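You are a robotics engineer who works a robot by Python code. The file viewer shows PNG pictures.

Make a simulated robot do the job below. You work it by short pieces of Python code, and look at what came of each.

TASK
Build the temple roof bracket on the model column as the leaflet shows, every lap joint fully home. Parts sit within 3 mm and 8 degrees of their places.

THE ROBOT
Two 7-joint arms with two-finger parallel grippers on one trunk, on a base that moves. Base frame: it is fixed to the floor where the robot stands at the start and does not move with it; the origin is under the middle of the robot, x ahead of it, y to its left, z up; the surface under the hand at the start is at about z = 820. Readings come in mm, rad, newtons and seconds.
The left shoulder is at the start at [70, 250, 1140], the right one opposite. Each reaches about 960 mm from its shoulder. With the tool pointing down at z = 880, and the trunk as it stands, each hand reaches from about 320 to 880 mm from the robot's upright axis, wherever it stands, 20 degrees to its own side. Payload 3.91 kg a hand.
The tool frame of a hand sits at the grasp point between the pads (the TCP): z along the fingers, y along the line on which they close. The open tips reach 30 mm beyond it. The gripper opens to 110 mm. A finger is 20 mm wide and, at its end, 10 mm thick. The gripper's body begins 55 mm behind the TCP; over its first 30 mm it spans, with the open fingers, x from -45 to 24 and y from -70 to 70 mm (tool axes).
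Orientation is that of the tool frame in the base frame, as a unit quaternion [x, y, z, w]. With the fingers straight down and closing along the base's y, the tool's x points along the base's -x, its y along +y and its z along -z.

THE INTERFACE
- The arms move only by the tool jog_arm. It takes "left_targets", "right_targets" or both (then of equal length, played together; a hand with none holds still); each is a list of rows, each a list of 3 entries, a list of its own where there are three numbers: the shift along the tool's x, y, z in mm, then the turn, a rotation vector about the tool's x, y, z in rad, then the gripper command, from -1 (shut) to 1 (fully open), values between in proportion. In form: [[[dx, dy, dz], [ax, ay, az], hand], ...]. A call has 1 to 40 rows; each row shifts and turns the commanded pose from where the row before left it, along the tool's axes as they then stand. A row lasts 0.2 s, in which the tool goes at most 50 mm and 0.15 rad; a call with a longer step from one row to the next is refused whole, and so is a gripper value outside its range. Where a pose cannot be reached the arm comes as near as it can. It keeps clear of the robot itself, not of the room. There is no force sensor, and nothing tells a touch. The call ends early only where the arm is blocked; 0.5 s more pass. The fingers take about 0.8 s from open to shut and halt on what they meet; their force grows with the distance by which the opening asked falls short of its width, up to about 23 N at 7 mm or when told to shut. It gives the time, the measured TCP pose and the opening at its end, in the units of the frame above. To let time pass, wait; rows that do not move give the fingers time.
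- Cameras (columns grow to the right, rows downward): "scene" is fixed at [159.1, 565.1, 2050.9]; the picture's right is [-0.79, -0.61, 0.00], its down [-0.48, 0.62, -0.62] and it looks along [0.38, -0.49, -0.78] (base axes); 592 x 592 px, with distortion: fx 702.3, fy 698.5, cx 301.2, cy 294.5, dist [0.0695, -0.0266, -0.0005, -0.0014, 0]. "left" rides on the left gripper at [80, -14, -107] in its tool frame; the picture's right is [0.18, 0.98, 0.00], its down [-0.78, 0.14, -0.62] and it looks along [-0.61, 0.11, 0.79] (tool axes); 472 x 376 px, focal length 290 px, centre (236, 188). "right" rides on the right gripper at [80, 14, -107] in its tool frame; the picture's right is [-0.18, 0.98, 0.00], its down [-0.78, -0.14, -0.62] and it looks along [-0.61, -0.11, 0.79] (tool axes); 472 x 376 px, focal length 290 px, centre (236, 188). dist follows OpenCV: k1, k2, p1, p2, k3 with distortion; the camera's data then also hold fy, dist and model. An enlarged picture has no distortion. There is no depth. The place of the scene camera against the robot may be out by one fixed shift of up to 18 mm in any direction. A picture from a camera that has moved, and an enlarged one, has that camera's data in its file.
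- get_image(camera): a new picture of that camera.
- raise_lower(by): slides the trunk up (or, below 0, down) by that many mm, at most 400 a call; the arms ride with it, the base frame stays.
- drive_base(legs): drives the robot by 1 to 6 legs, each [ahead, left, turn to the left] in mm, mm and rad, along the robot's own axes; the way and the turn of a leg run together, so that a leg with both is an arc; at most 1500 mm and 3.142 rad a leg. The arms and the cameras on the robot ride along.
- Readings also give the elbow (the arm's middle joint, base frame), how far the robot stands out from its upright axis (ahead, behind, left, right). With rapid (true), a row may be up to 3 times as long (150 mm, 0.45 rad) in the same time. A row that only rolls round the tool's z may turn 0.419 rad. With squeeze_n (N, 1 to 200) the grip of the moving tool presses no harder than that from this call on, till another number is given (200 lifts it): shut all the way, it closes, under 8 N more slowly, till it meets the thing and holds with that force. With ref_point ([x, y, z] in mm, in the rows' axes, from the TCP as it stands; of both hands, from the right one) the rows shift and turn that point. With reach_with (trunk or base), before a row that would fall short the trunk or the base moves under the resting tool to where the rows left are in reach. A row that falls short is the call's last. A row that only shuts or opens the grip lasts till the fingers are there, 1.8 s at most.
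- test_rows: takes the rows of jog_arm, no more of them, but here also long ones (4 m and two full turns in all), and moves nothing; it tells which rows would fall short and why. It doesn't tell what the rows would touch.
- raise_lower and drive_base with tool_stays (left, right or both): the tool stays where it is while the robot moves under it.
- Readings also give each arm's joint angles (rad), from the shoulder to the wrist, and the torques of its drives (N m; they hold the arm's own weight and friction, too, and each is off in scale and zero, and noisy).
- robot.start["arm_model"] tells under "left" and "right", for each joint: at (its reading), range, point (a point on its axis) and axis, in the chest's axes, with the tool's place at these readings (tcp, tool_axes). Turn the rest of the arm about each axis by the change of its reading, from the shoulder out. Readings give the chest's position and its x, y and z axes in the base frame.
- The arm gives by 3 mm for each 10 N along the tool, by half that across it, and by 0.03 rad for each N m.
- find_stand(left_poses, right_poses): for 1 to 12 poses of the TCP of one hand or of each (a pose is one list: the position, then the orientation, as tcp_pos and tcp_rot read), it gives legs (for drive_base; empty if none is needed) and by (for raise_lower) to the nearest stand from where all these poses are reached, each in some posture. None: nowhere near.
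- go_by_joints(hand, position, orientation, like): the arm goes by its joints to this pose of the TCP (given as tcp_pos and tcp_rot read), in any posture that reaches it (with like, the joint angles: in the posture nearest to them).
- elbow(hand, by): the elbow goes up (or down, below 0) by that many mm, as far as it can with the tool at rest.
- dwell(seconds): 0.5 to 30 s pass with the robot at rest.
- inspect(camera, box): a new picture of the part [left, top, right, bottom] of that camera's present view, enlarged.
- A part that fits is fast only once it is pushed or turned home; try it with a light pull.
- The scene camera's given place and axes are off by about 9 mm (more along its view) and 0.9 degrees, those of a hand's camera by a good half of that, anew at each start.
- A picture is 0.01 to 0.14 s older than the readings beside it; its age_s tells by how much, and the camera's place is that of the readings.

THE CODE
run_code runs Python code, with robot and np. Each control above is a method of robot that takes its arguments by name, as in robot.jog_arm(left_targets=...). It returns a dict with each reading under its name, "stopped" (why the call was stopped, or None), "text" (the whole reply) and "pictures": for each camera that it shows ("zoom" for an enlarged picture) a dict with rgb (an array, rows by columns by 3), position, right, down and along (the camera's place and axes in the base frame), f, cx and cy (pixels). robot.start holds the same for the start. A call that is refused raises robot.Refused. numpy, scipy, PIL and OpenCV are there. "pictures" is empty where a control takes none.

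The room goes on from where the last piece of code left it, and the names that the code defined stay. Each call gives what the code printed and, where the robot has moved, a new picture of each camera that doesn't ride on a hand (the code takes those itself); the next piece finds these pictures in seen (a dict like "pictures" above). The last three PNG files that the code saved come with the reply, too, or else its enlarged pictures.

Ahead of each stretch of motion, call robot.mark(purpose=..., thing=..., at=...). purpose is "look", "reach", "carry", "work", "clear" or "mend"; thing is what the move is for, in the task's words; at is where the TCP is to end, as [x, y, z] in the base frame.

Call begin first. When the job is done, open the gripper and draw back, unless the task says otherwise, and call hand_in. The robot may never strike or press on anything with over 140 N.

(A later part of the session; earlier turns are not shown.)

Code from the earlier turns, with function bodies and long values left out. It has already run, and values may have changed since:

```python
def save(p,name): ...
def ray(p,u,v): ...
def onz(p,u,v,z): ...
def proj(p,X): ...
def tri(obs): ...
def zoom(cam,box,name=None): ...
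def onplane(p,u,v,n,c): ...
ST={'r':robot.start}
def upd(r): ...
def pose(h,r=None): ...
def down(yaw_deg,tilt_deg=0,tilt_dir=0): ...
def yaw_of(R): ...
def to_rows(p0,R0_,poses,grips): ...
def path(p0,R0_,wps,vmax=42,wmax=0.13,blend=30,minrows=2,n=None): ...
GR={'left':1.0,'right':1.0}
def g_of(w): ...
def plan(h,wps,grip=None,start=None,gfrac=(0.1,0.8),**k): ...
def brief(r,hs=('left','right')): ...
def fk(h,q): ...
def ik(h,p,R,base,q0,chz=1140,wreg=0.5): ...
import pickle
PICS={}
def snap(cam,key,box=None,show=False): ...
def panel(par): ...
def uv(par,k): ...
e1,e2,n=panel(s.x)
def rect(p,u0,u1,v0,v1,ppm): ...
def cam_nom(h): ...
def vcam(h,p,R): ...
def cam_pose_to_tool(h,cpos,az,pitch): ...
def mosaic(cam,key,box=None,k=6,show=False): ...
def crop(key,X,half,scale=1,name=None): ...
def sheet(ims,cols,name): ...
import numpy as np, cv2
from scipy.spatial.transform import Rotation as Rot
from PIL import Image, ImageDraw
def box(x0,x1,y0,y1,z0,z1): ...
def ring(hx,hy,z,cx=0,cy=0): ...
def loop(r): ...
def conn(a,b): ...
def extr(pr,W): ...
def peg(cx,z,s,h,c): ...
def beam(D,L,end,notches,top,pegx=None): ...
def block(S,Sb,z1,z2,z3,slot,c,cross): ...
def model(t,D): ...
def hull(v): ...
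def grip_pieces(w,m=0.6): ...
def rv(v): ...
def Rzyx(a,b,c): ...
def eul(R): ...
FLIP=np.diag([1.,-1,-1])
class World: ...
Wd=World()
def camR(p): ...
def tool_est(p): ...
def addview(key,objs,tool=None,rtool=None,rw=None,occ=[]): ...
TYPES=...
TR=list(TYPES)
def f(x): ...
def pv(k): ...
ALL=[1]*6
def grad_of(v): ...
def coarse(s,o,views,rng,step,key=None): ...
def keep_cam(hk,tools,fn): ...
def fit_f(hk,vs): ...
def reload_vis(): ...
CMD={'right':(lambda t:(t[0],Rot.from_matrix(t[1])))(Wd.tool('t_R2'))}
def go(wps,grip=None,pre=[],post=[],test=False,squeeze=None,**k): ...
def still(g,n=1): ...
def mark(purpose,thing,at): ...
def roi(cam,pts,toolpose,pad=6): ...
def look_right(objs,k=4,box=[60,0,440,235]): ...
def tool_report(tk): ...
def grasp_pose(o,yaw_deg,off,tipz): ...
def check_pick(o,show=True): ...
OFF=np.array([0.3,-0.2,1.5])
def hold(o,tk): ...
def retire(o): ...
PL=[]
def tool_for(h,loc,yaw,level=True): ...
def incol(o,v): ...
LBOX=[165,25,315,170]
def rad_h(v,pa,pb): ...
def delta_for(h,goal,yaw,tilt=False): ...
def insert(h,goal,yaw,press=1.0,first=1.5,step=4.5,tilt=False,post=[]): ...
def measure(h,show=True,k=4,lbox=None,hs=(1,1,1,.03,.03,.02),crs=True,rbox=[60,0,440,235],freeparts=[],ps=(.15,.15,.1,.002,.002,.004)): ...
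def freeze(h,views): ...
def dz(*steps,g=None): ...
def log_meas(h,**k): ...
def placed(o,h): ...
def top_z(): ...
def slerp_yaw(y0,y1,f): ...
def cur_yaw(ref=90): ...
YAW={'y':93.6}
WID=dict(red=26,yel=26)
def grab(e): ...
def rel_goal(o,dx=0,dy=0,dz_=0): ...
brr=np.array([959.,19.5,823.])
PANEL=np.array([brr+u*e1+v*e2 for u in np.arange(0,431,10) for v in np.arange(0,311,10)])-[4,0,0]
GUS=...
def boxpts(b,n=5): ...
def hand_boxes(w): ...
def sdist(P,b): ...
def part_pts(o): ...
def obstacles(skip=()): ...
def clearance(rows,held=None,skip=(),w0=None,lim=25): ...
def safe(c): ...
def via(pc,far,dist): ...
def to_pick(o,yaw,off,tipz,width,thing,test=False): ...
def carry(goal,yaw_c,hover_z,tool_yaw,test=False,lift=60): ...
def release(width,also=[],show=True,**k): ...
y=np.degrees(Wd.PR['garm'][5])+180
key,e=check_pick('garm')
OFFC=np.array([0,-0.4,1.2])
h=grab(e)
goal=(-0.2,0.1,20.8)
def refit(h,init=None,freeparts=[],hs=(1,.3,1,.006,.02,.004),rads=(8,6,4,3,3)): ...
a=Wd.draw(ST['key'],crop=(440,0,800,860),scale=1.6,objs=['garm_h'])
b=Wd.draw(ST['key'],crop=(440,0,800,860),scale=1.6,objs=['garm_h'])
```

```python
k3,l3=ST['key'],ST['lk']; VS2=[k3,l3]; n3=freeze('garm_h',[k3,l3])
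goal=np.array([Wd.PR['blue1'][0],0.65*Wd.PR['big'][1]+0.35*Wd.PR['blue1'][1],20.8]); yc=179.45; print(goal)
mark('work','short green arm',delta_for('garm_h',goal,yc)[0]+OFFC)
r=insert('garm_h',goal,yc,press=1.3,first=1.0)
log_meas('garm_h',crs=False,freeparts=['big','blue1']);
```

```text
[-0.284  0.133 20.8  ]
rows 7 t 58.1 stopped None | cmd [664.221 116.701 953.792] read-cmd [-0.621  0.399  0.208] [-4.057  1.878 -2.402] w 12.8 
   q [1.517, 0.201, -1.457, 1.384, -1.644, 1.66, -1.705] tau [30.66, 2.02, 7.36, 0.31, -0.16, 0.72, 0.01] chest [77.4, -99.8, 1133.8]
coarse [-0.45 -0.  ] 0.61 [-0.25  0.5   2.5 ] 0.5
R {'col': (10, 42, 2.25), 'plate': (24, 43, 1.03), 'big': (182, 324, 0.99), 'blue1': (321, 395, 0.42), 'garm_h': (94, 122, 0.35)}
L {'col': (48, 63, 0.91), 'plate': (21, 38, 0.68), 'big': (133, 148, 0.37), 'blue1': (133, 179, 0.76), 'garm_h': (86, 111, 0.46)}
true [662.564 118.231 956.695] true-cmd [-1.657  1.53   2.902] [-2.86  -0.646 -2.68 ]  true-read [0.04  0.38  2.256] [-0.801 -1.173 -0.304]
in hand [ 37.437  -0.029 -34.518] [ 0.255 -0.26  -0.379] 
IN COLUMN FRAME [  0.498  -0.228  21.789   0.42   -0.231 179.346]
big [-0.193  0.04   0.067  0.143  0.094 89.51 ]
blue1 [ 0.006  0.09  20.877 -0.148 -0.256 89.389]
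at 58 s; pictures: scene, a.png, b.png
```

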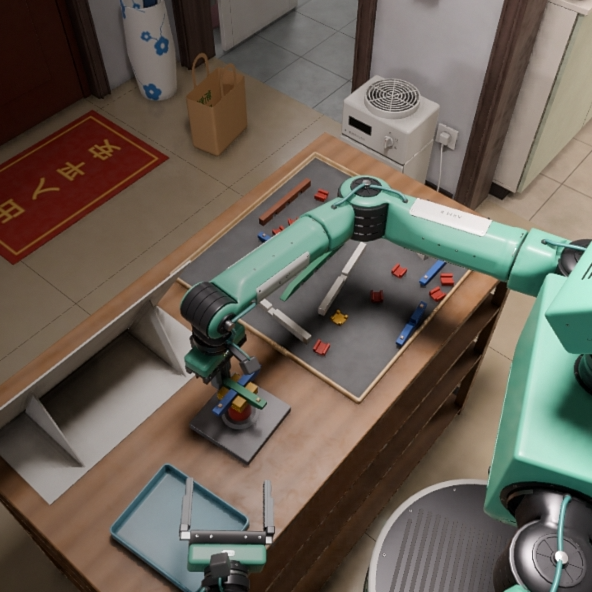

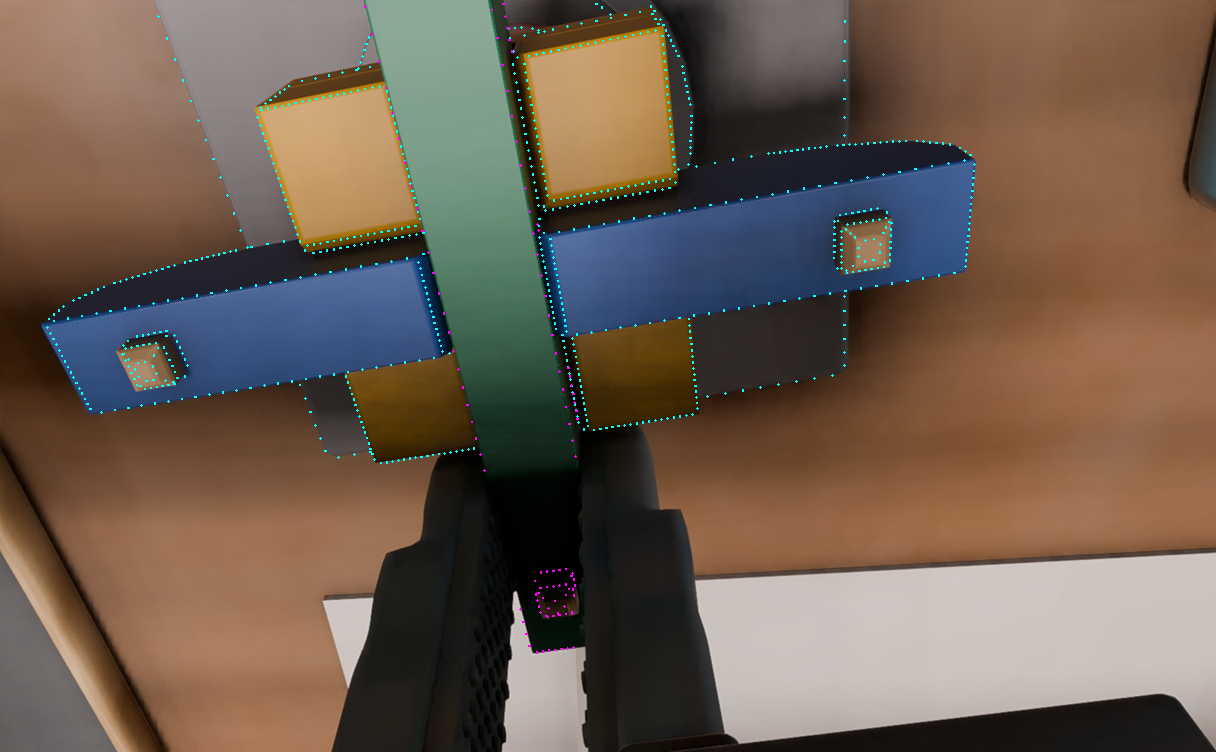

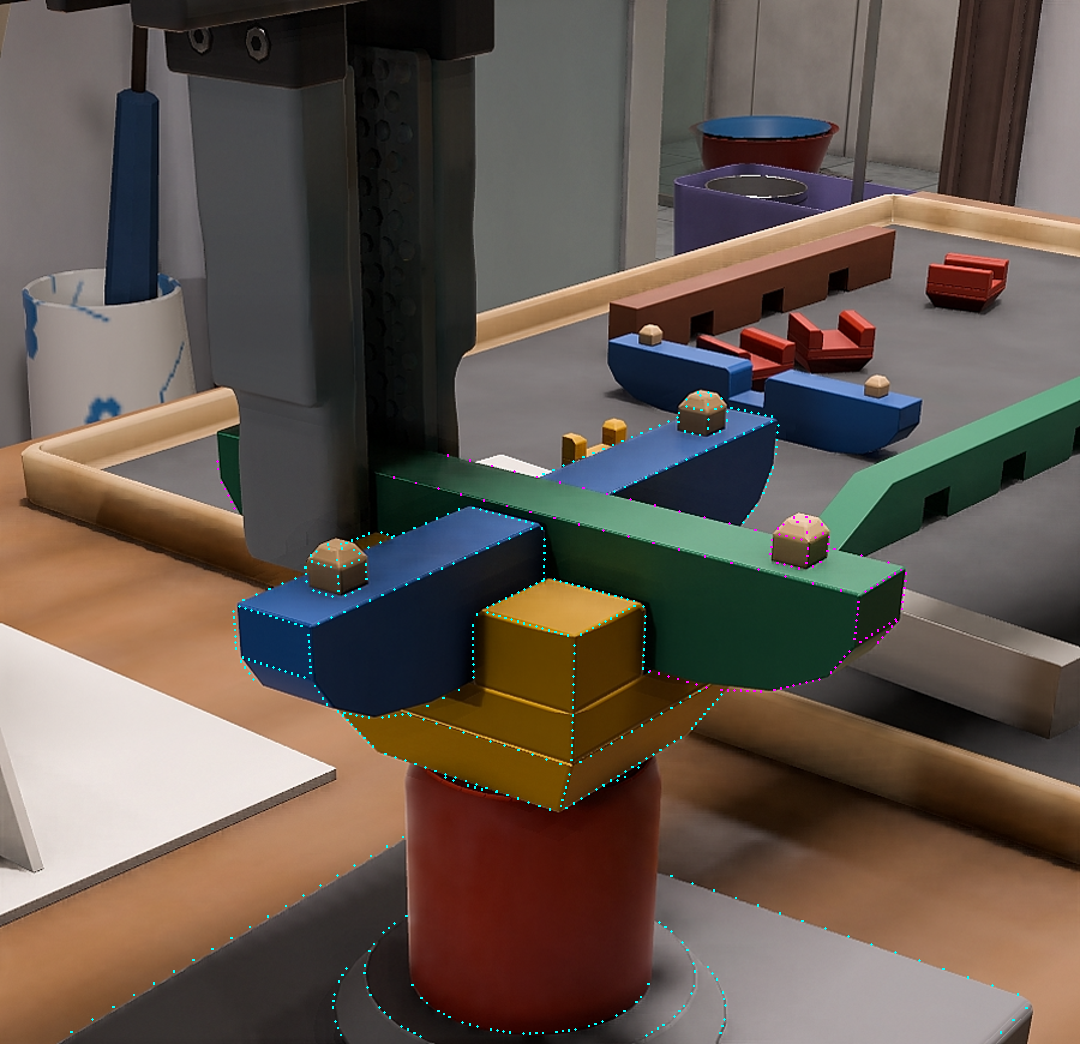

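```python
def refit_all(h,parts,ps=(.7,.7,.7,.03,.03,.01),hs=(.3,.2,.3,.006,.02,.004),show=True):
    key,lk=ST['key'],ST['lk']; tk,tl='t_'+key,'t_'+lk; stat=['col','plate']+TR
    Wd.coarse(stat,[lk],{2:1.5,5:0.004},{2:0.15,5:0.0004},key=tl)
    Wd.solve([lk],{tl:ALL},{tl:(Wd.PR[tl].copy(),[.5,.5,.5,.001,.001,.001])},rads=(6,4,3),objs=stat,verbose=False)
    Wd.PR[tk]=np.zeros(6); print(Wd.coarse(['col','plate'],[key],{0:3,1:3,2:3},{0:0.25,1:0.25,2:0.5},key=tk))
    fr={tk:ALL,tl:ALL}; pr={tk:(np.array([0,0,.3,0,0,0]),[1,1,1,.0015,.0015,.0015]),tl:(Wd.PR[tl].copy(),[.3,.3,.3,.001,.001,.001])}
    if h: fr[h]=ALL; pr[h]=(Wd.PR[h].copy(),hs)
    for o in parts:
        pr[o]=(Wd.PR[o].copy(),ps); fr[o]=ALL
        print(o,Wd.coarse(o,[lk,key],{0:.6,1:.6,2:1.5,3:.03,4:.03},{0:.3,1:.3,2:.25,3:.006,4:.006}))
    Wd.solve([key,lk],fr,pr,rads=(8,6,5,4,3,3),verbose=False)
    print('R',Wd.stat[key]); print('L',{o:s for o,s in Wd.stat[lk].items() if o not in TR}); tool_report(tk)
    if h: print('in hand',Wd.PR[h][:3],np.degrees(Wd.PR[h][3:]),'\nIN COLUMN FRAME',incol(h,Wd.views[key]))
    for o in parts: print(o,incol(o,None))
    if show: Wd.draw(key,'a.png',scale=0.8); Wd.draw(lk,'b.png',scale=2,crop=(150,300,850,870),objs=['col']+PL+([h] if h else []))
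Wd.PR['garm_h']=Wd.PR[n3].copy()
Wd.PR['big']=np.array([-0.116,-0.163,-0.061,0,0,np.radians(89.46)]); Wd.PR['blue1']=np.array([-0.275,0.4,20.8,0,0,np.radians(89.4)])
refit_all('garm_h',['big','blue1'])
```

```text
(array([ 1.  , -0.25,  1.5 ]), np.float64(0.5299474557635919))
big (array([ 0.3  ,  0.3  ,  0.25 , -0.   , -0.018]), np.float64(0.7017699207770726))
blue1 (array([ 0.6  , -0.6  ,  0.5  ,  0.006, -0.006]), np.float64(0.5659912374394308))
R {'col': (31, 40, 0.46), 'plate': (35, 43, 0.82), 'big': (313, 319, 0.37), 'blue1': (341, 414, 0.45), 'garm_h': (73, 99, 0.49)}
L {'col': (60, 66, 0.41), 'plate': (38, 38, 0.64), 'big': (138, 146, 0.28), 'blue1': (149, 179, 0.37), 'garm_h': (83, 110, 0.44)}
true [663.53  117.811 955.989] true-cmd [-0.691  1.11   2.197] [-2.558 -0.306 -1.965]  true-read [ 1.005 -0.04   1.55 ] [-0.498 -0.833  0.411]
in hand [ 38.097  -0.219 -33.625] [ 0.142 -0.269 -0.314] 
IN COLUMN FRAME [  0.765  -0.529  21.987   0.289  -0.26  179.451]
big [ 0.171  0.033  0.177  0.279 -0.571 89.494]
blue1 [ 0.723 -0.675 20.959 -0.195 -0.402 89.476]
at 58 s; pictures: a.png, b.png
```

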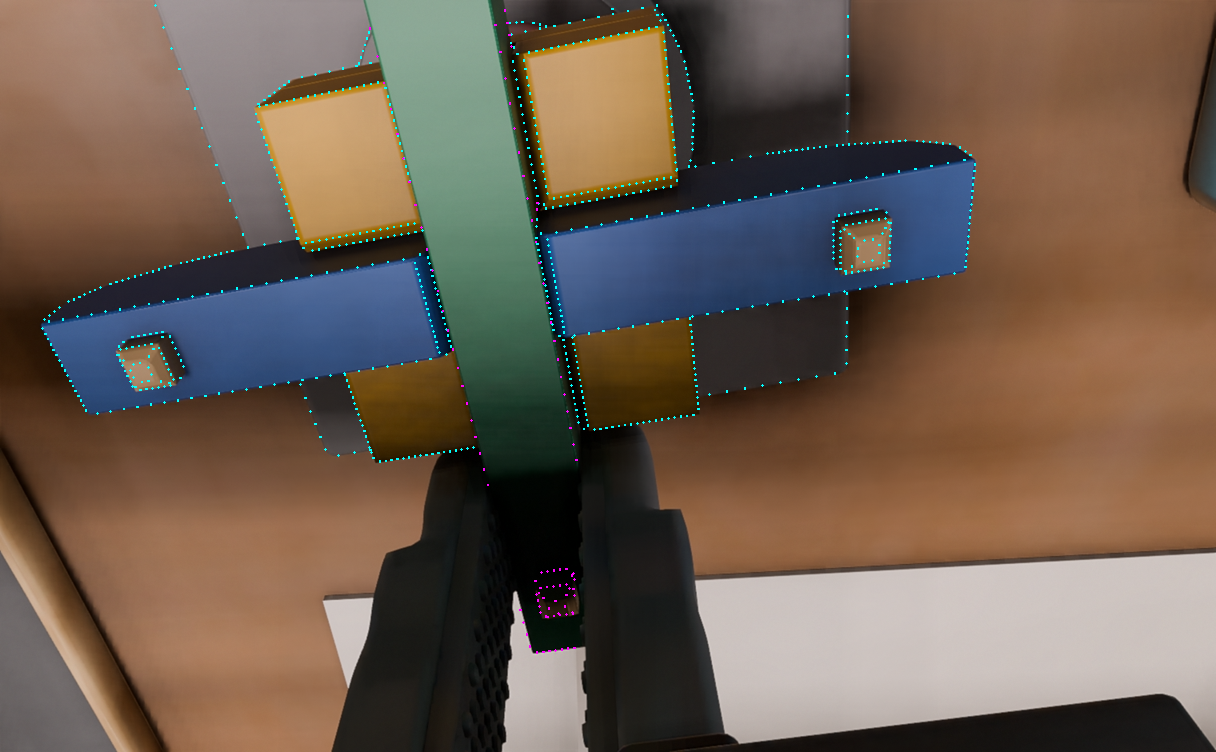

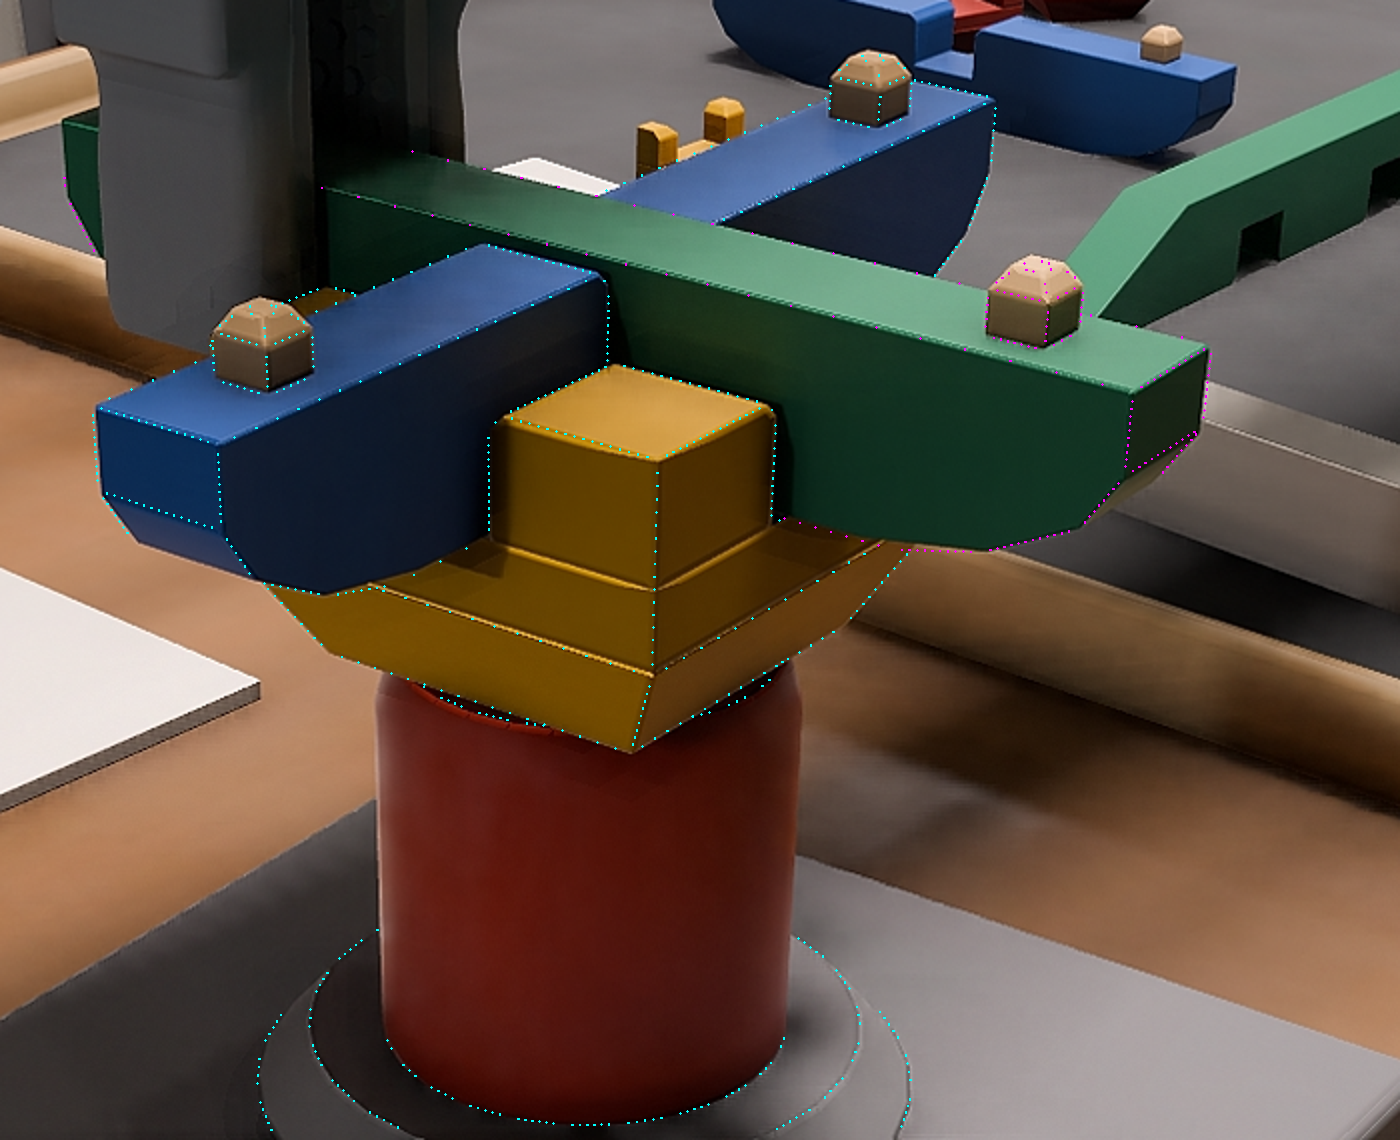

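```python
placed('garm','garm_h'); mark('clear','short green arm',CMD['right'][0]+[0,0,50]); go([],pre=still(g_of(26)))
Wd.PR['big']=np.array([0,-0.1,-0.06,0,0,np.radians(89.46)]); Wd.PR['blue1']=np.array([0.2,-0.3,20.8,0,0,np.radians(89.45)]); Wd.PR['garm']=np.array([0.2,-0.3,20.9,0,0,np.radians(179.45)])
measure(None,freeparts=['big','blue1','garm'],ps=(.4,.4,.4,.006,.006,.01),show=False)
refit_all(None,['big','blue1','garm'],ps=(.4,.4,.4,.01,.01,.01))
```

```text
rows 1 t 58.9 stopped None | cmd [664.221 116.701 953.792] read-cmd [-0.121  2.999 -0.392] [-4.057  1.878 -2.402] w 25.7 
   q [1.515, 0.201, -1.457, 1.381, -1.644, 1.66, -1.707] tau [32.01, -0.15, 7.81, 1.03, 0.01, 0.08, 0.1] chest [77.6, -100.1, 1133.8]
coarse [-0.    -0.001] 0.69 [-0.25 -2.    0.5 ] 0.64
R {'col': (29, 37, 0.36), 'plate': (36, 43, 0.77), 'big': (330, 340, 0.43), 'blue1': (357, 420, 0.43), 'garm': (133, 163, 0.22)}
L {'col': (58, 62, 0.35), 'plate': (38, 38, 0.5), 'big': (136, 145, 0.28), 'blue1': (155, 189, 0.37), 'garm': (86, 109, 0.43)}
true [664.103 117.423 954.096] true-cmd [-0.118  0.722  0.304] [-2.964  0.961 -2.574]  true-read [-0.088 -2.01   0.375] [ 0.148 -0.15   0.055]
big [ 0.092  0.031  0.099 -0.028 -0.038 89.557]
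blue1 [ 0.486 -0.444 20.894 -0.404  0.06  89.581]
garm [  0.588  -0.286  20.85    0.202  -0.082 179.58 ]
(array([ 0., -2.,  0.]), np.float64(0.563752054452408))
big (array([ 0.   ,  0.3  ,  0.   , -0.   , -0.006]), np.float64(0.7256631629397985))
blue1 (array([ 0.,  0.,  0., -0., -0.]), np.float64(0.6856152378574564))
garm (array([ 0.,  0.,  0., -0., -0.]), np.float64(0.6675264677081665))
R {'col': (30, 38, 0.36), 'plate': (36, 43, 0.84), 'big': (330, 340, 0.43), 'blue1': (356, 420, 0.4), 'garm': (132, 163, 0.24)}
L {'col': (58, 63, 0.35), 'plate': (38, 38, 0.52), 'big': (136, 145, 0.28), 'blue1': (152, 188, 0.38), 'garm': (81, 109, 0.44)}
true [664.142 117.443 954.128] true-cmd [-0.079  0.742  0.335] [-3.077  0.818 -2.584]  true-read [-0.05  -1.99   0.407] [ 0.035 -0.293  0.046]
big [ 0.136  0.051  0.123 -0.028 -0.047 89.561]
blue1 [ 0.542 -0.43  20.924 -0.454  0.067 89.58 ]
garm [  0.657  -0.284  20.865   0.246  -0.092 179.581]
at 59 s; pictures: scene, a.png, b.png
```

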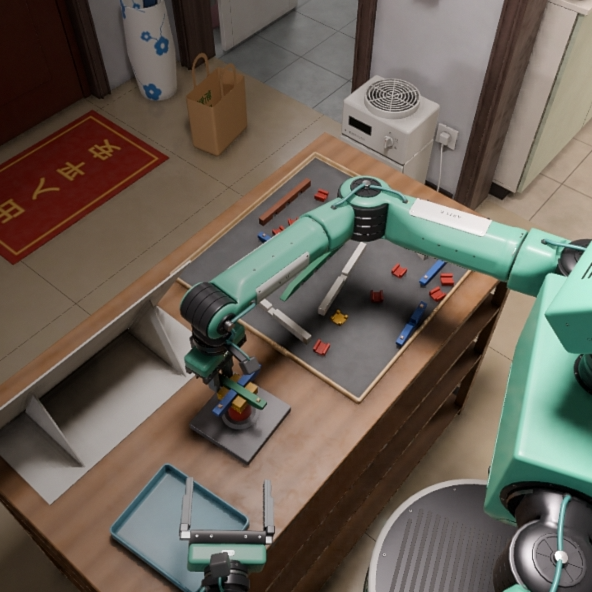

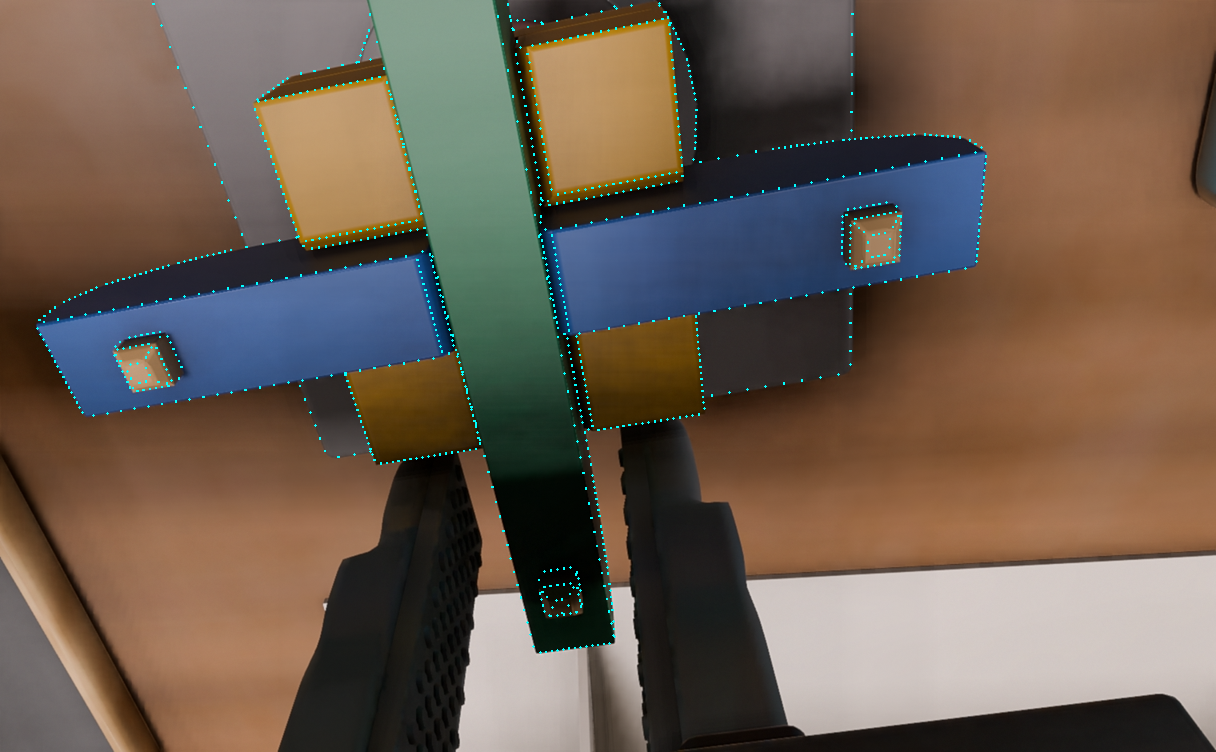

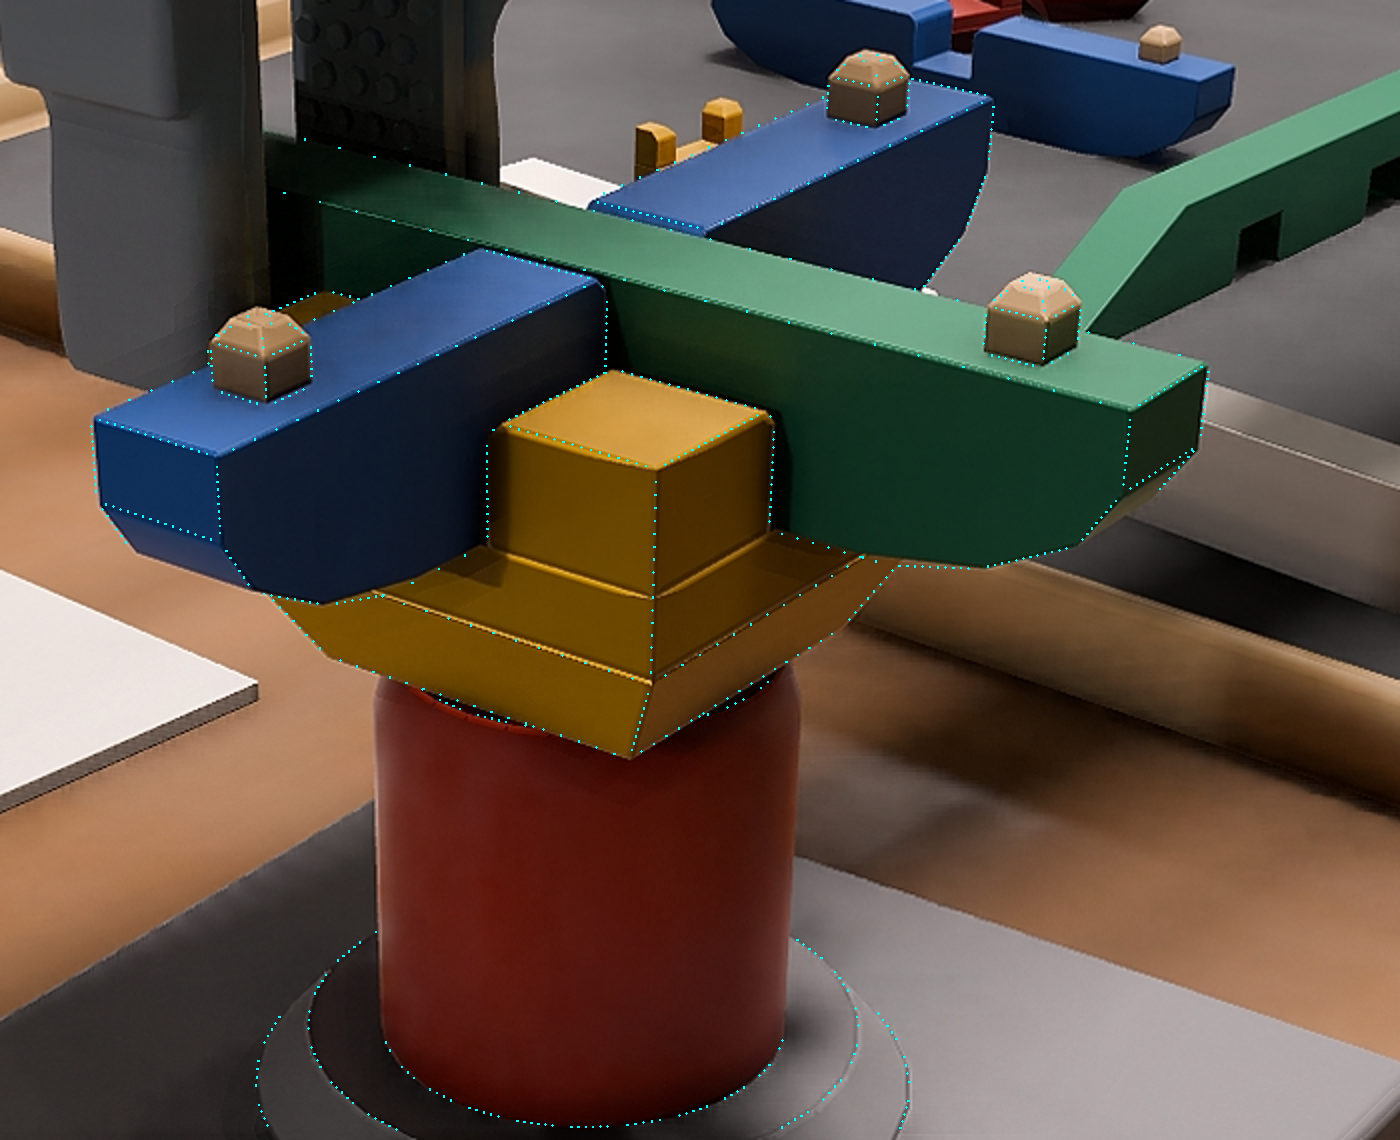

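```python
def level(*os_):
    for o in os_: Wd.PR[o][3:5]=0
def save_state():
    pickle.dump(dict(PR=Wd.PR,base=Wd.base,obj=Wd.obj,D=Wd.D,PL=PL,TR=TR,CMD=CMD,GR=GR),open('state.pkl','wb'))
def prune(keep=6):
    ks_=[k for k in Wd.views if k[0] in 'RL' and k[1:].isdigit() and int(k[1:])>26]
    for k in ks_[:-keep]:
        for f_ in ('F','G'): Wd.views[k].pop(f_,None)
level('big','blue1','garm'); save_state()
# rim height from the left and scene views
for pa,pb in [((1510,742),(836,1085)),((108,287),None)][:1]:
    print('rim corner top',tri([(pv('L6'),1500,736),(pv('S2'),835,1081)]))
y=np.degrees(Wd.PR['yel1'][5])+90
r=to_pick('yel1',y,0,3.5,38,'first small yellow block')
key,e=check_pick('yel1')
```

```text
rim corner top (array([465.579, -50.519, 837.418]), [np.float64(0.06484797724805855), np.float64(0.06484797724805534)])
clearance {'panel': (69.1, 7), 'big': (3.6, 0), 'blue1': (21.9, 0), 'garm': (4.6, 0), 'white3': (24.5, 12), 'yel1': (20.3, 12)}
clearance {}
13 every row is in reach
rows 13 t 62.5 stopped None | cmd [ 831.047 -179.931  891.685] read-cmd [-0.647  0.231  1.715] [-0.    -0.     1.547] w 38.3 
   q [1.407, 0.742, -1.428, 1.354, -1.698, 1.573, -2.18] tau [29.22, 1.51, 7.55, 2.03, -0.02, 0.04, 0.11] chest [76.8, -100.4, 1133.7]
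coarse (array([ 0.25, -0.75,  0.  ]), np.float64(0.6385312967997415))
R28 {'blue2': (172, 218, 0.57), 'white3': (106, 106, 0.19), 'yel1': (128, 188, 0.33), 'redC': (175, 175, 0.3)}
part shift [ 0.095 -0.089  0.     0.     0.    -0.001]
true [ 830.263 -180.555  893.435] true-cmd [-0.784 -0.624  1.75 ] [1.802 0.098 0.489]  true-read [ 0.265 -0.999  0.289] [1.97  1.229 0.045]
at 63 s; pictures: scene, a.png
```

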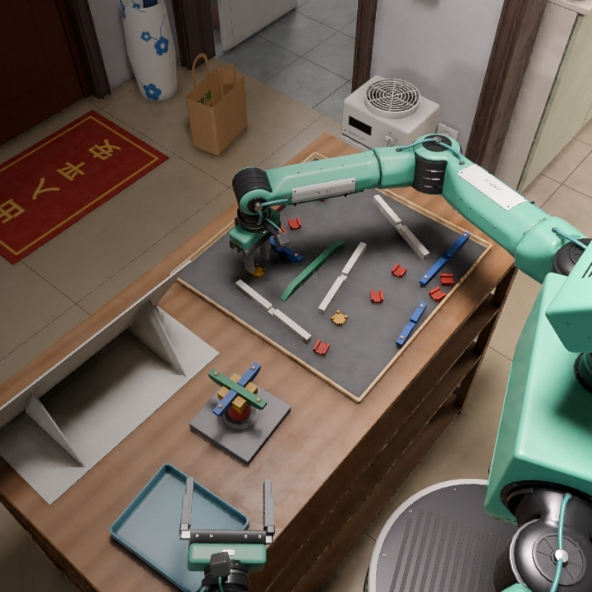

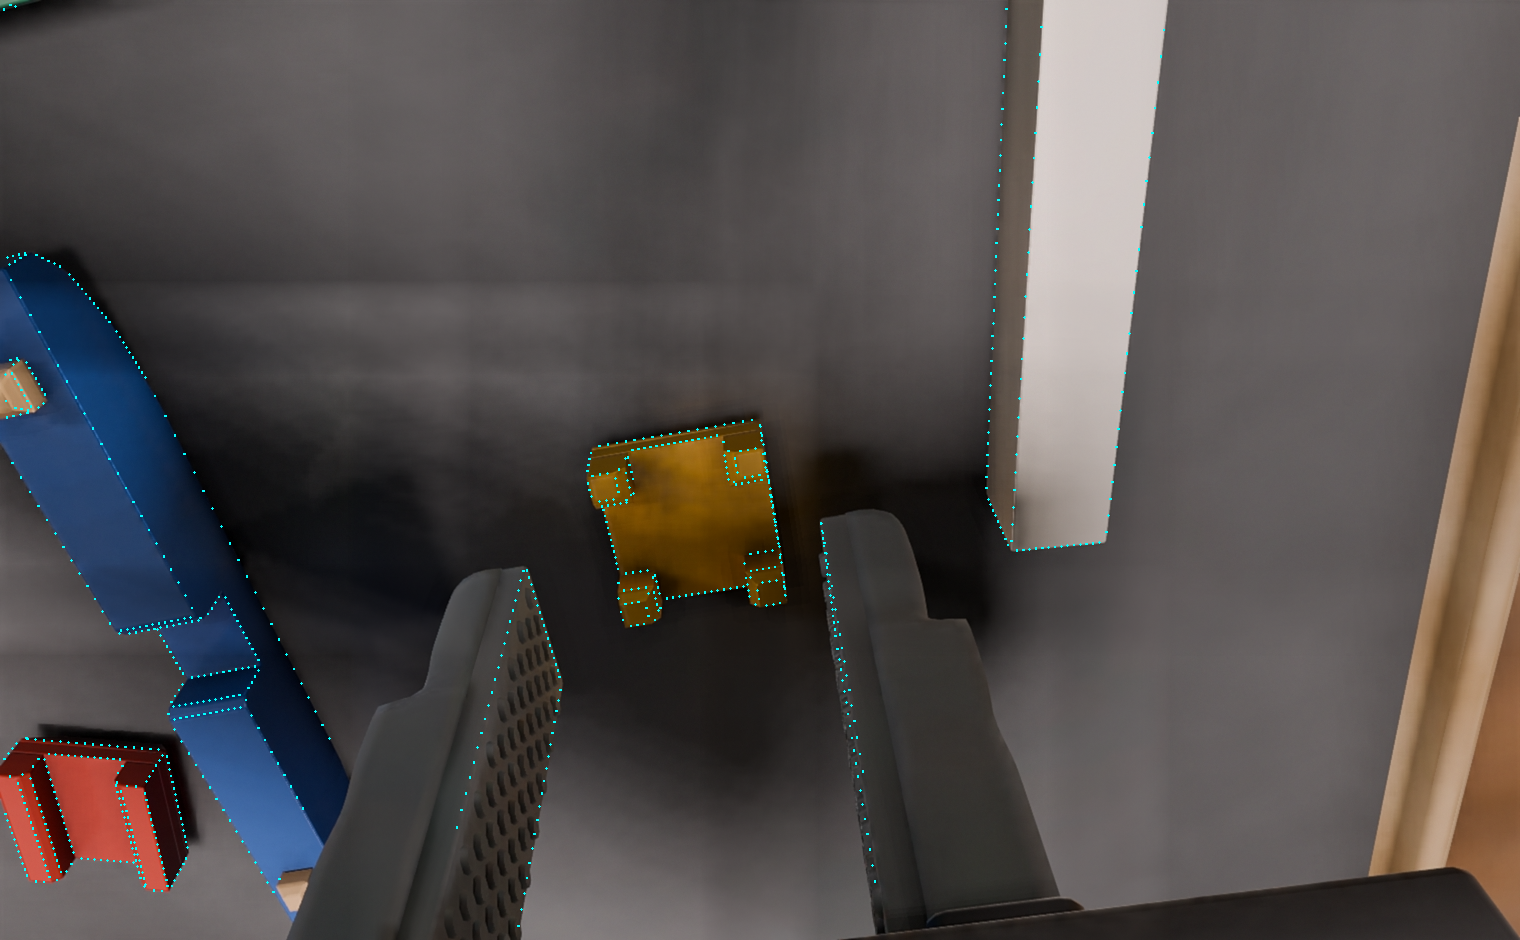

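```python
NEU=np.array([-0.7,0.1,0.9]); OFFC=NEU.copy(); OFF=NEU.copy()
def on_part(o,along,dz_):
    "point on part o, `along` mm from its centre in the column's +x or +y sense"
    d=Wd.PR[o]; u=np.array([np.cos(d[5]),np.sin(d[5])]); u=u*np.sign(u[np.argmax(np.abs(u))])
    return np.r_[d[:2]+along*u,d[2]+dz_]
def mix(e): return (0.5*(e[0]+NEU),e[1])
h=grab(mix(e))
goal=on_part('garm',48,20); print(goal)
r=carry(goal,179.6,goal[2]+6+4,183.6)
log_meas(h,freeparts=['big','blue1','garm']);
```

```text
rows 5 t 64.2 stopped None | cmd [ 832.184 -179.958  858.36 ] read-cmd [-0.884  1.158  1.24 ] [0.04  1.999 2.395] w 25.5 
   q [1.382, 0.73, -1.471, 1.332, -1.702, 1.51, -2.185] tau [29.66, 2.19, 7.51, 1.8, -0.02, 0.07, 0.15] chest [76.1, -99.6, 1131.8]
[48.656 -0.635 40.865]
clearance {'panel': (68.0, 6), 'white3': (24.1, 0)}
14 every row is in reach
rows 14 t 68.0 stopped None | cmd [673.999 118.504 983.835] read-cmd [-0.799  1.996  1.265] [-0.055  1.998  0.464] w 25.4 
   q [1.548, 0.19, -1.435, 1.342, -1.623, 1.691, -1.731] tau [31.39, 0.87, 8.23, 1.01, 0.1, -0.05, 0.13] chest [76.7, -98.5, 1138.6]
coarse hand [-0.25   0.     0.25  -0.012] 0.53
coarse [-0.15   0.001] 0.7 [-0.5  -0.25  1.  ] 0.7
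R {'col': (10, 15, 0.58), 'plate': (41, 50, 0.66), 'big': (207, 248, 0.19), 'blue1': (308, 369, 0.33), 'garm': (49, 64, 0.46), 'yel1_h': (119, 166, 0.47)}
L {'col': (57, 64, 0.33), 'plate': (38, 38, 0.53), 'big': (136, 145, 0.28), 'blue1': (153, 188, 0.42), 'garm': (124, 159, 0.54), 'yel1_h': (69, 75, 0.5)}
true [672.957 120.368 985.703] true-cmd [-1.042  1.864  1.868] [-1.468  1.594  0.93 ]  true-read [-0.541 -0.199  1.098] [-1.117  1.677  0.383]
in hand [ -0.366  -0.242 -33.346] [-0.954 -0.533 -0.053] 
IN COLUMN FRAME [ 48.736   1.341  51.986  -0.875  -0.628 179.6  ]
big [ 0.165 -0.016  0.095 -0.011 -0.02  89.55 ]
blue1 [ 0.48  -0.436 20.903 -0.13   0.037 89.584]
garm [  0.669  -0.268  20.892   0.003  -0.011 179.567]
at 68 s; pictures: scene, a.png, b.png
```

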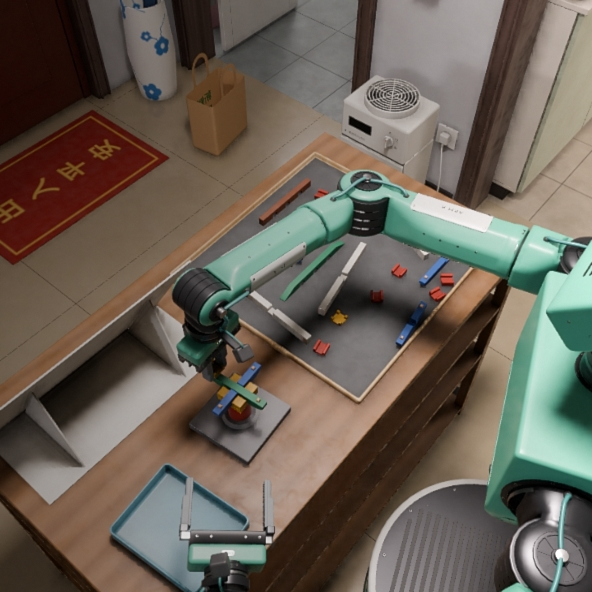

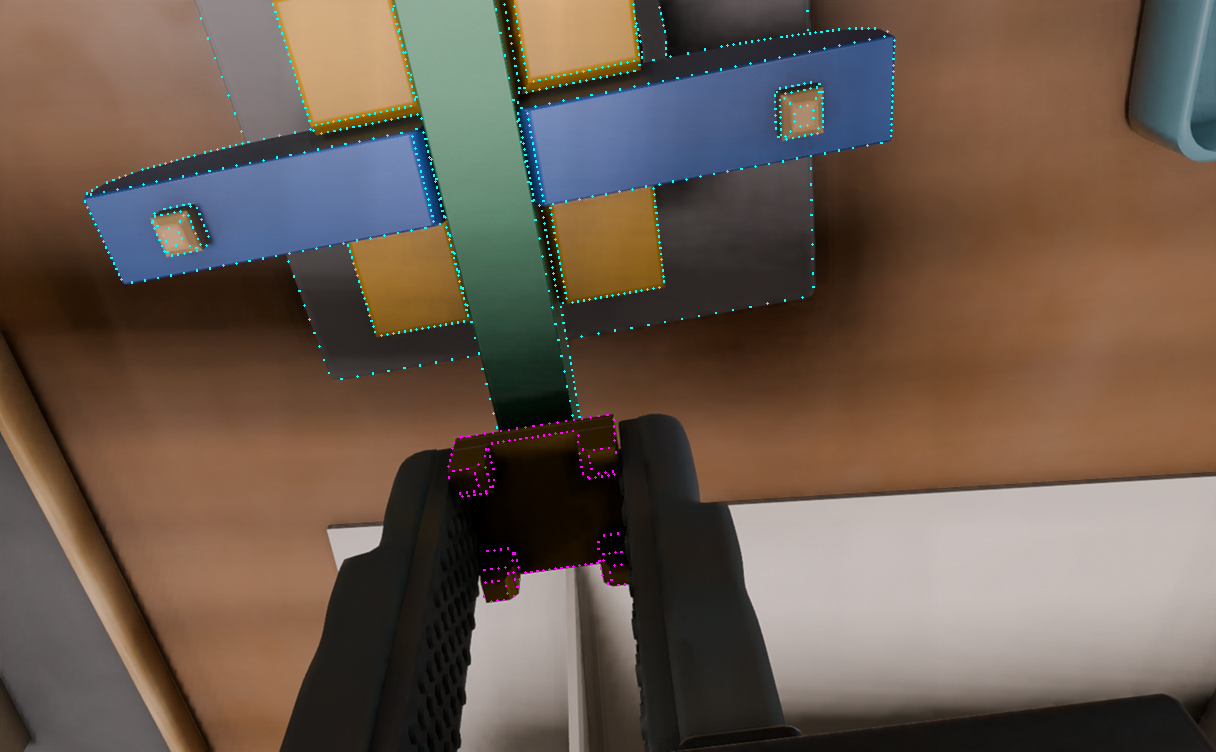

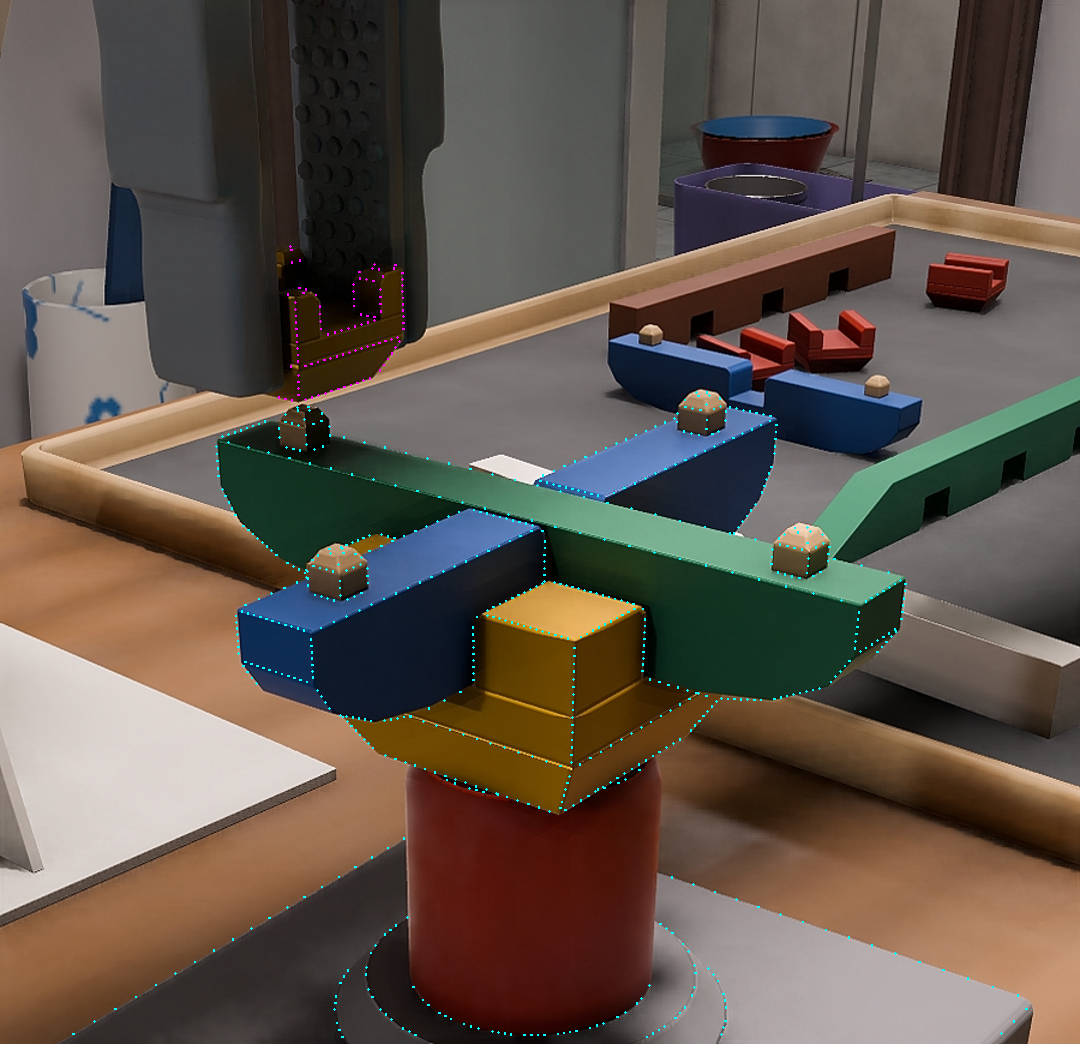

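```python
def hand_prior(h):
    d=Wd.PR[h].copy(); d[1]=-0.08; d[3]=-0.003; d[5]=round(d[5]/(np.pi/2))*np.pi/2+0.001; return d
def measure(h,show=True,k=4,lbox=None,hs=(1,.06,1,.0015,.008,.0015),crs=True,rbox=[60,0,440,235],freeparts=None,ps=(.15,.15,.1,.001,.001,.004),quiet=False):
    if freeparts is None: freeparts=list(PL)
    objs=['col','plate']+PL+([h] if h else [])
    key=look_right(objs,k,rbox); tk='t_'+key; lk='L'+key[1:]; mosaic('left',lk,lbox or LBOX,6)
    addview(lk,objs+TR,rtool=tk,rw=PICS[key]['w']); tl='t_'+lk; Wd.views[key]['objs'].remove('fing')
    p,R=Wd.tool(ST['Llast']); Wd.PR[tl]=np.r_[p-Wd.base[tl][0],Rot.from_matrix(R@Wd.base[tl][1].T).as_rotvec()]
    stat=['col','plate']+TR
    c1=Wd.coarse(stat,[lk],{2:1.5,5:0.004},{2:0.15,5:0.0004},key=tl)
    Wd.solve([lk],{tl:ALL},{tl:(Wd.PR[tl].copy(),[.5,.5,.5,.001,.001,.001])},rads=(6,4,3),objs=stat,verbose=False); ST['Llast']=tl
    c2=Wd.coarse(['col','plate']+PL,[key],{0:3,1:3,2:3},{0:0.25,1:0.25,2:0.5},key=tk)
    fr={tk:ALL,tl:ALL}; pr={tk:(np.array([0,-.5,.5,0,0,0]),[1,1,1,.0015,.0015,.0015]),tl:(Wd.PR[tl].copy(),[.5,.5,.5,.001,.001,.001])}
    Wd.solve([key],{tk:ALL},pr,rads=(6,4),objs=['col','plate']+PL,verbose=False)
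    if h:
        Wd.PR[h]=hand_prior(h); fr[h]=ALL; pr[h]=(Wd.PR[h].copy(),hs if crs else (.15,.06,.15,.0015,.008,.0015))
        if crs:
            c3=Wd.coarse(h,[key,lk],{0:2.4,2:2.4,4:0.024},{0:0.2,2:0.2,4:0.004})
            if not quiet: print('coarse hand',c3[0],round(c3[1],2))
            Wd.solve([key,lk],{h:ALL},{h:pr[h]},rads=(6,4),objs=[h],verbose=False)
    old={o:Wd.PR[o].copy() for o in freeparts}
    for o in freeparts:
        m=Wd.PR[o].copy(); m[3:5]=0; fr[o]=ALL; pr[o]=(m,ps)
    Wd.solve([key,lk],fr,pr,rads=(6,5,4,3,3),objs=stat+PL+[h],verbose=False)
    q=lambda d:' '.join('%s %d/%d %.2f'%(o,*s) for o,s in d.items() if o not in TR)
    print(key,'coarse',round(c1[1],2),c2[0],round(c2[1],2))
    if not quiet: print(' R',q(Wd.stat.get(key,{}))); print(' L',q(Wd.stat.get(lk,{})))
    p,R=Wd.tool(tk); ST['off']=p-CMD['right'][0]; print(' true-cmd',ST['off']); ST['tk']=tk; ST['key']=key; ST['lk']=lk
    if h: print(' in hand',Wd.PR[h][:3],np.degrees(Wd.PR[h][3:]),'\n HELD IN COLUMN FRAME',incol(h,Wd.views[key]))
    for o in freeparts:
        d=Wd.PR[o]-old[o]
        if not h or np.abs(d[:3]).max()>0.25 or np.abs(d[3:]).max()>0.004: print('  ',o,incol(o,None),'moved',d[:3])
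    if show: Wd.draw(key,'a.png',scale=0.8); Wd.draw(lk,'b.png',scale=1.2,objs=objs)
    prune(); return key,lk
log_meas=measure
OFFLOG=[]
def step_to(h,goal,yaw,z,tilt=False,relax=0.5,step=4.0,gain=1.0):
    "bring the held part over goal and down to height z (column frame)"
    P,R=delta_for(h,(goal[0],goal[1],z),yaw,tilt); p0,R0_=CMD['right']; off=ST['off']
    P=P-relax*(NEU-off); P[:2]=p0[:2]+gain*(P[:2]-p0[:2]); dzz=p0[2]-P[2]
    n=max(2,int(np.ceil(abs(dzz)/step))+(1 if dzz>5 else 0)); zs=np.linspace(p0[2],P[2],n+1)[1:]
    if dzz>5: zs=np.r_[p0[2]-1.2,np.linspace(p0[2]-1.2,P[2],n)[1:]]
    r=go([],pre=to_rows(p0,R0_,[(np.r_[P[:2],z_],R) for z_ in zs],[GR['right']]*len(zs))); OFFLOG.append((off.copy(),P-p0)); return r
def err(h,goal): return np.array(goal)-incol(h,Wd.views[ST['key']])[:3]
Wd.PR['yel1_h']=hand_prior('yel1_h'); refit('yel1_h',hs=(1,.06,1,.0015,.008,.0015))
ST['off']=Wd.tool(ST['tk'])[0]-CMD['right'][0]
goal=on_part('garm',48,20); print(goal,err(h,goal))
step_to(h,goal,179.6,goal[2]+7.0); measure(h,crs=False,show=False); print('err',err(h,goal)); Image.new('RGB',(8,8)).save('a.png')
```

```text
(120, 167, 0.59) (65, 75, 0.59) in hand [ -0.389  -0.063 -33.373] [-0.212 -0.422  0.016] 
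IN COLUMN FRAME [ 48.758   1.159  51.96   -0.139  -0.519 179.669]
[48.668 -0.631 40.892] [ -0.09   -1.79  -11.069]
rows 2 t 68.6 stopped None | cmd [673.85  117.592 980.251] read-cmd [-1.45   0.508  1.549] [-2.053  1.944  1.665] w 25.4 
   q [1.545, 0.192, -1.438, 1.347, -1.625, 1.688, -1.73] tau [31.48, 0.9, 7.65, 1.25, 0.1, -0.09, 0.16] chest [76.7, -98.5, 1138.6]
R30 coarse 0.69 [ 0.5  -0.25  1.  ] 0.69
 R col 6/8 0.27 plate 41/50 0.78 big 214/251 0.18 blue1 318/374 0.39 garm 51/61 0.43 yel1_h 131/167 0.54
 L col 57/62 0.28 plate 38/38 0.67 big 135/145 0.31 blue1 155/188 0.47 garm 124/155 0.57 yel1_h 57/74 0.96
 true-cmd [-1.016  1.085  2.799]
 in hand [ -0.297  -0.071 -33.245] [-0.202 -0.517  0.018] 
 HELD IN COLUMN FRAME [ 48.432  -0.527  49.433  -0.096  -0.623 179.654]
err [ 0.236 -0.104 -8.542]
at 69 s; pictures: scene, a.png
```

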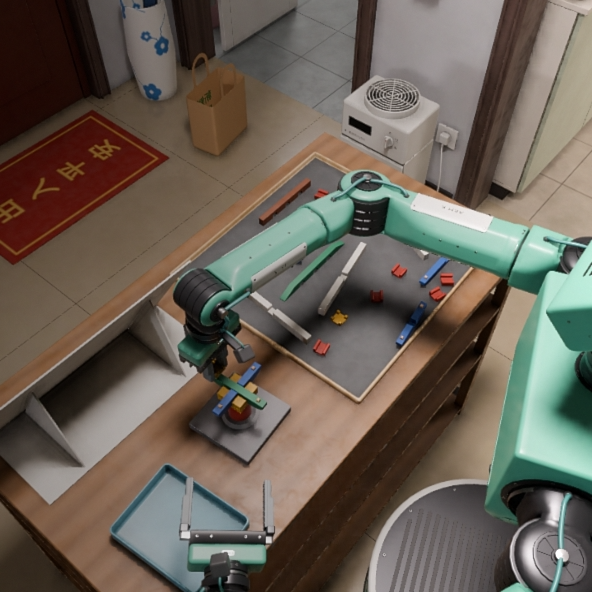

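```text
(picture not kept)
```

```python
NEU=np.array([-0.8,0.4,1.1])
step_to(h,goal,179.6,goal[2]+1.2,relax=0.4); measure(h,crs=False); print('err',err(h,goal))
```

```text
rows 3 t 69.5 stopped None | cmd [674.006 117.776 973.589] read-cmd [-1.106  1.724  0.611] [-2.052  1.945  2.615] w 25.4 
   q [1.534, 0.194, -1.443, 1.349, -1.632, 1.679, -1.73] tau [31.5, 0.58, 7.9, 0.99, 0.08, -0.08, 0.12] chest [76.7, -98.6, 1138.6]
R31 coarse 0.69 [-0.25 -1.25  2.  ] 0.69
 R col 9/11 0.19 plate 42/51 0.79 big 223/258 0.20 blue1 321/390 0.30 garm 52/59 0.32 yel1_h 130/167 0.51
 L col 56/63 0.24 plate 38/38 0.66 big 136/145 0.35 blue1 158/188 0.49 garm 98/124 0.41 yel1_h 66/73 0.69
 true-cmd [-1.318  0.795  2.017]
 in hand [ -0.266  -0.077 -33.192] [-0.208 -0.534  0.015] 
 HELD IN COLUMN FRAME [ 48.235  -0.615  42.042  -0.104  -0.664 179.634]
   garm [  0.664  -0.226  20.883   0.003  -0.002 179.814] moved [-0.021  0.057  0.   ]
err [ 0.433 -0.016 -1.15 ]
at 70 s; pictures: scene, a.png, b.png
```

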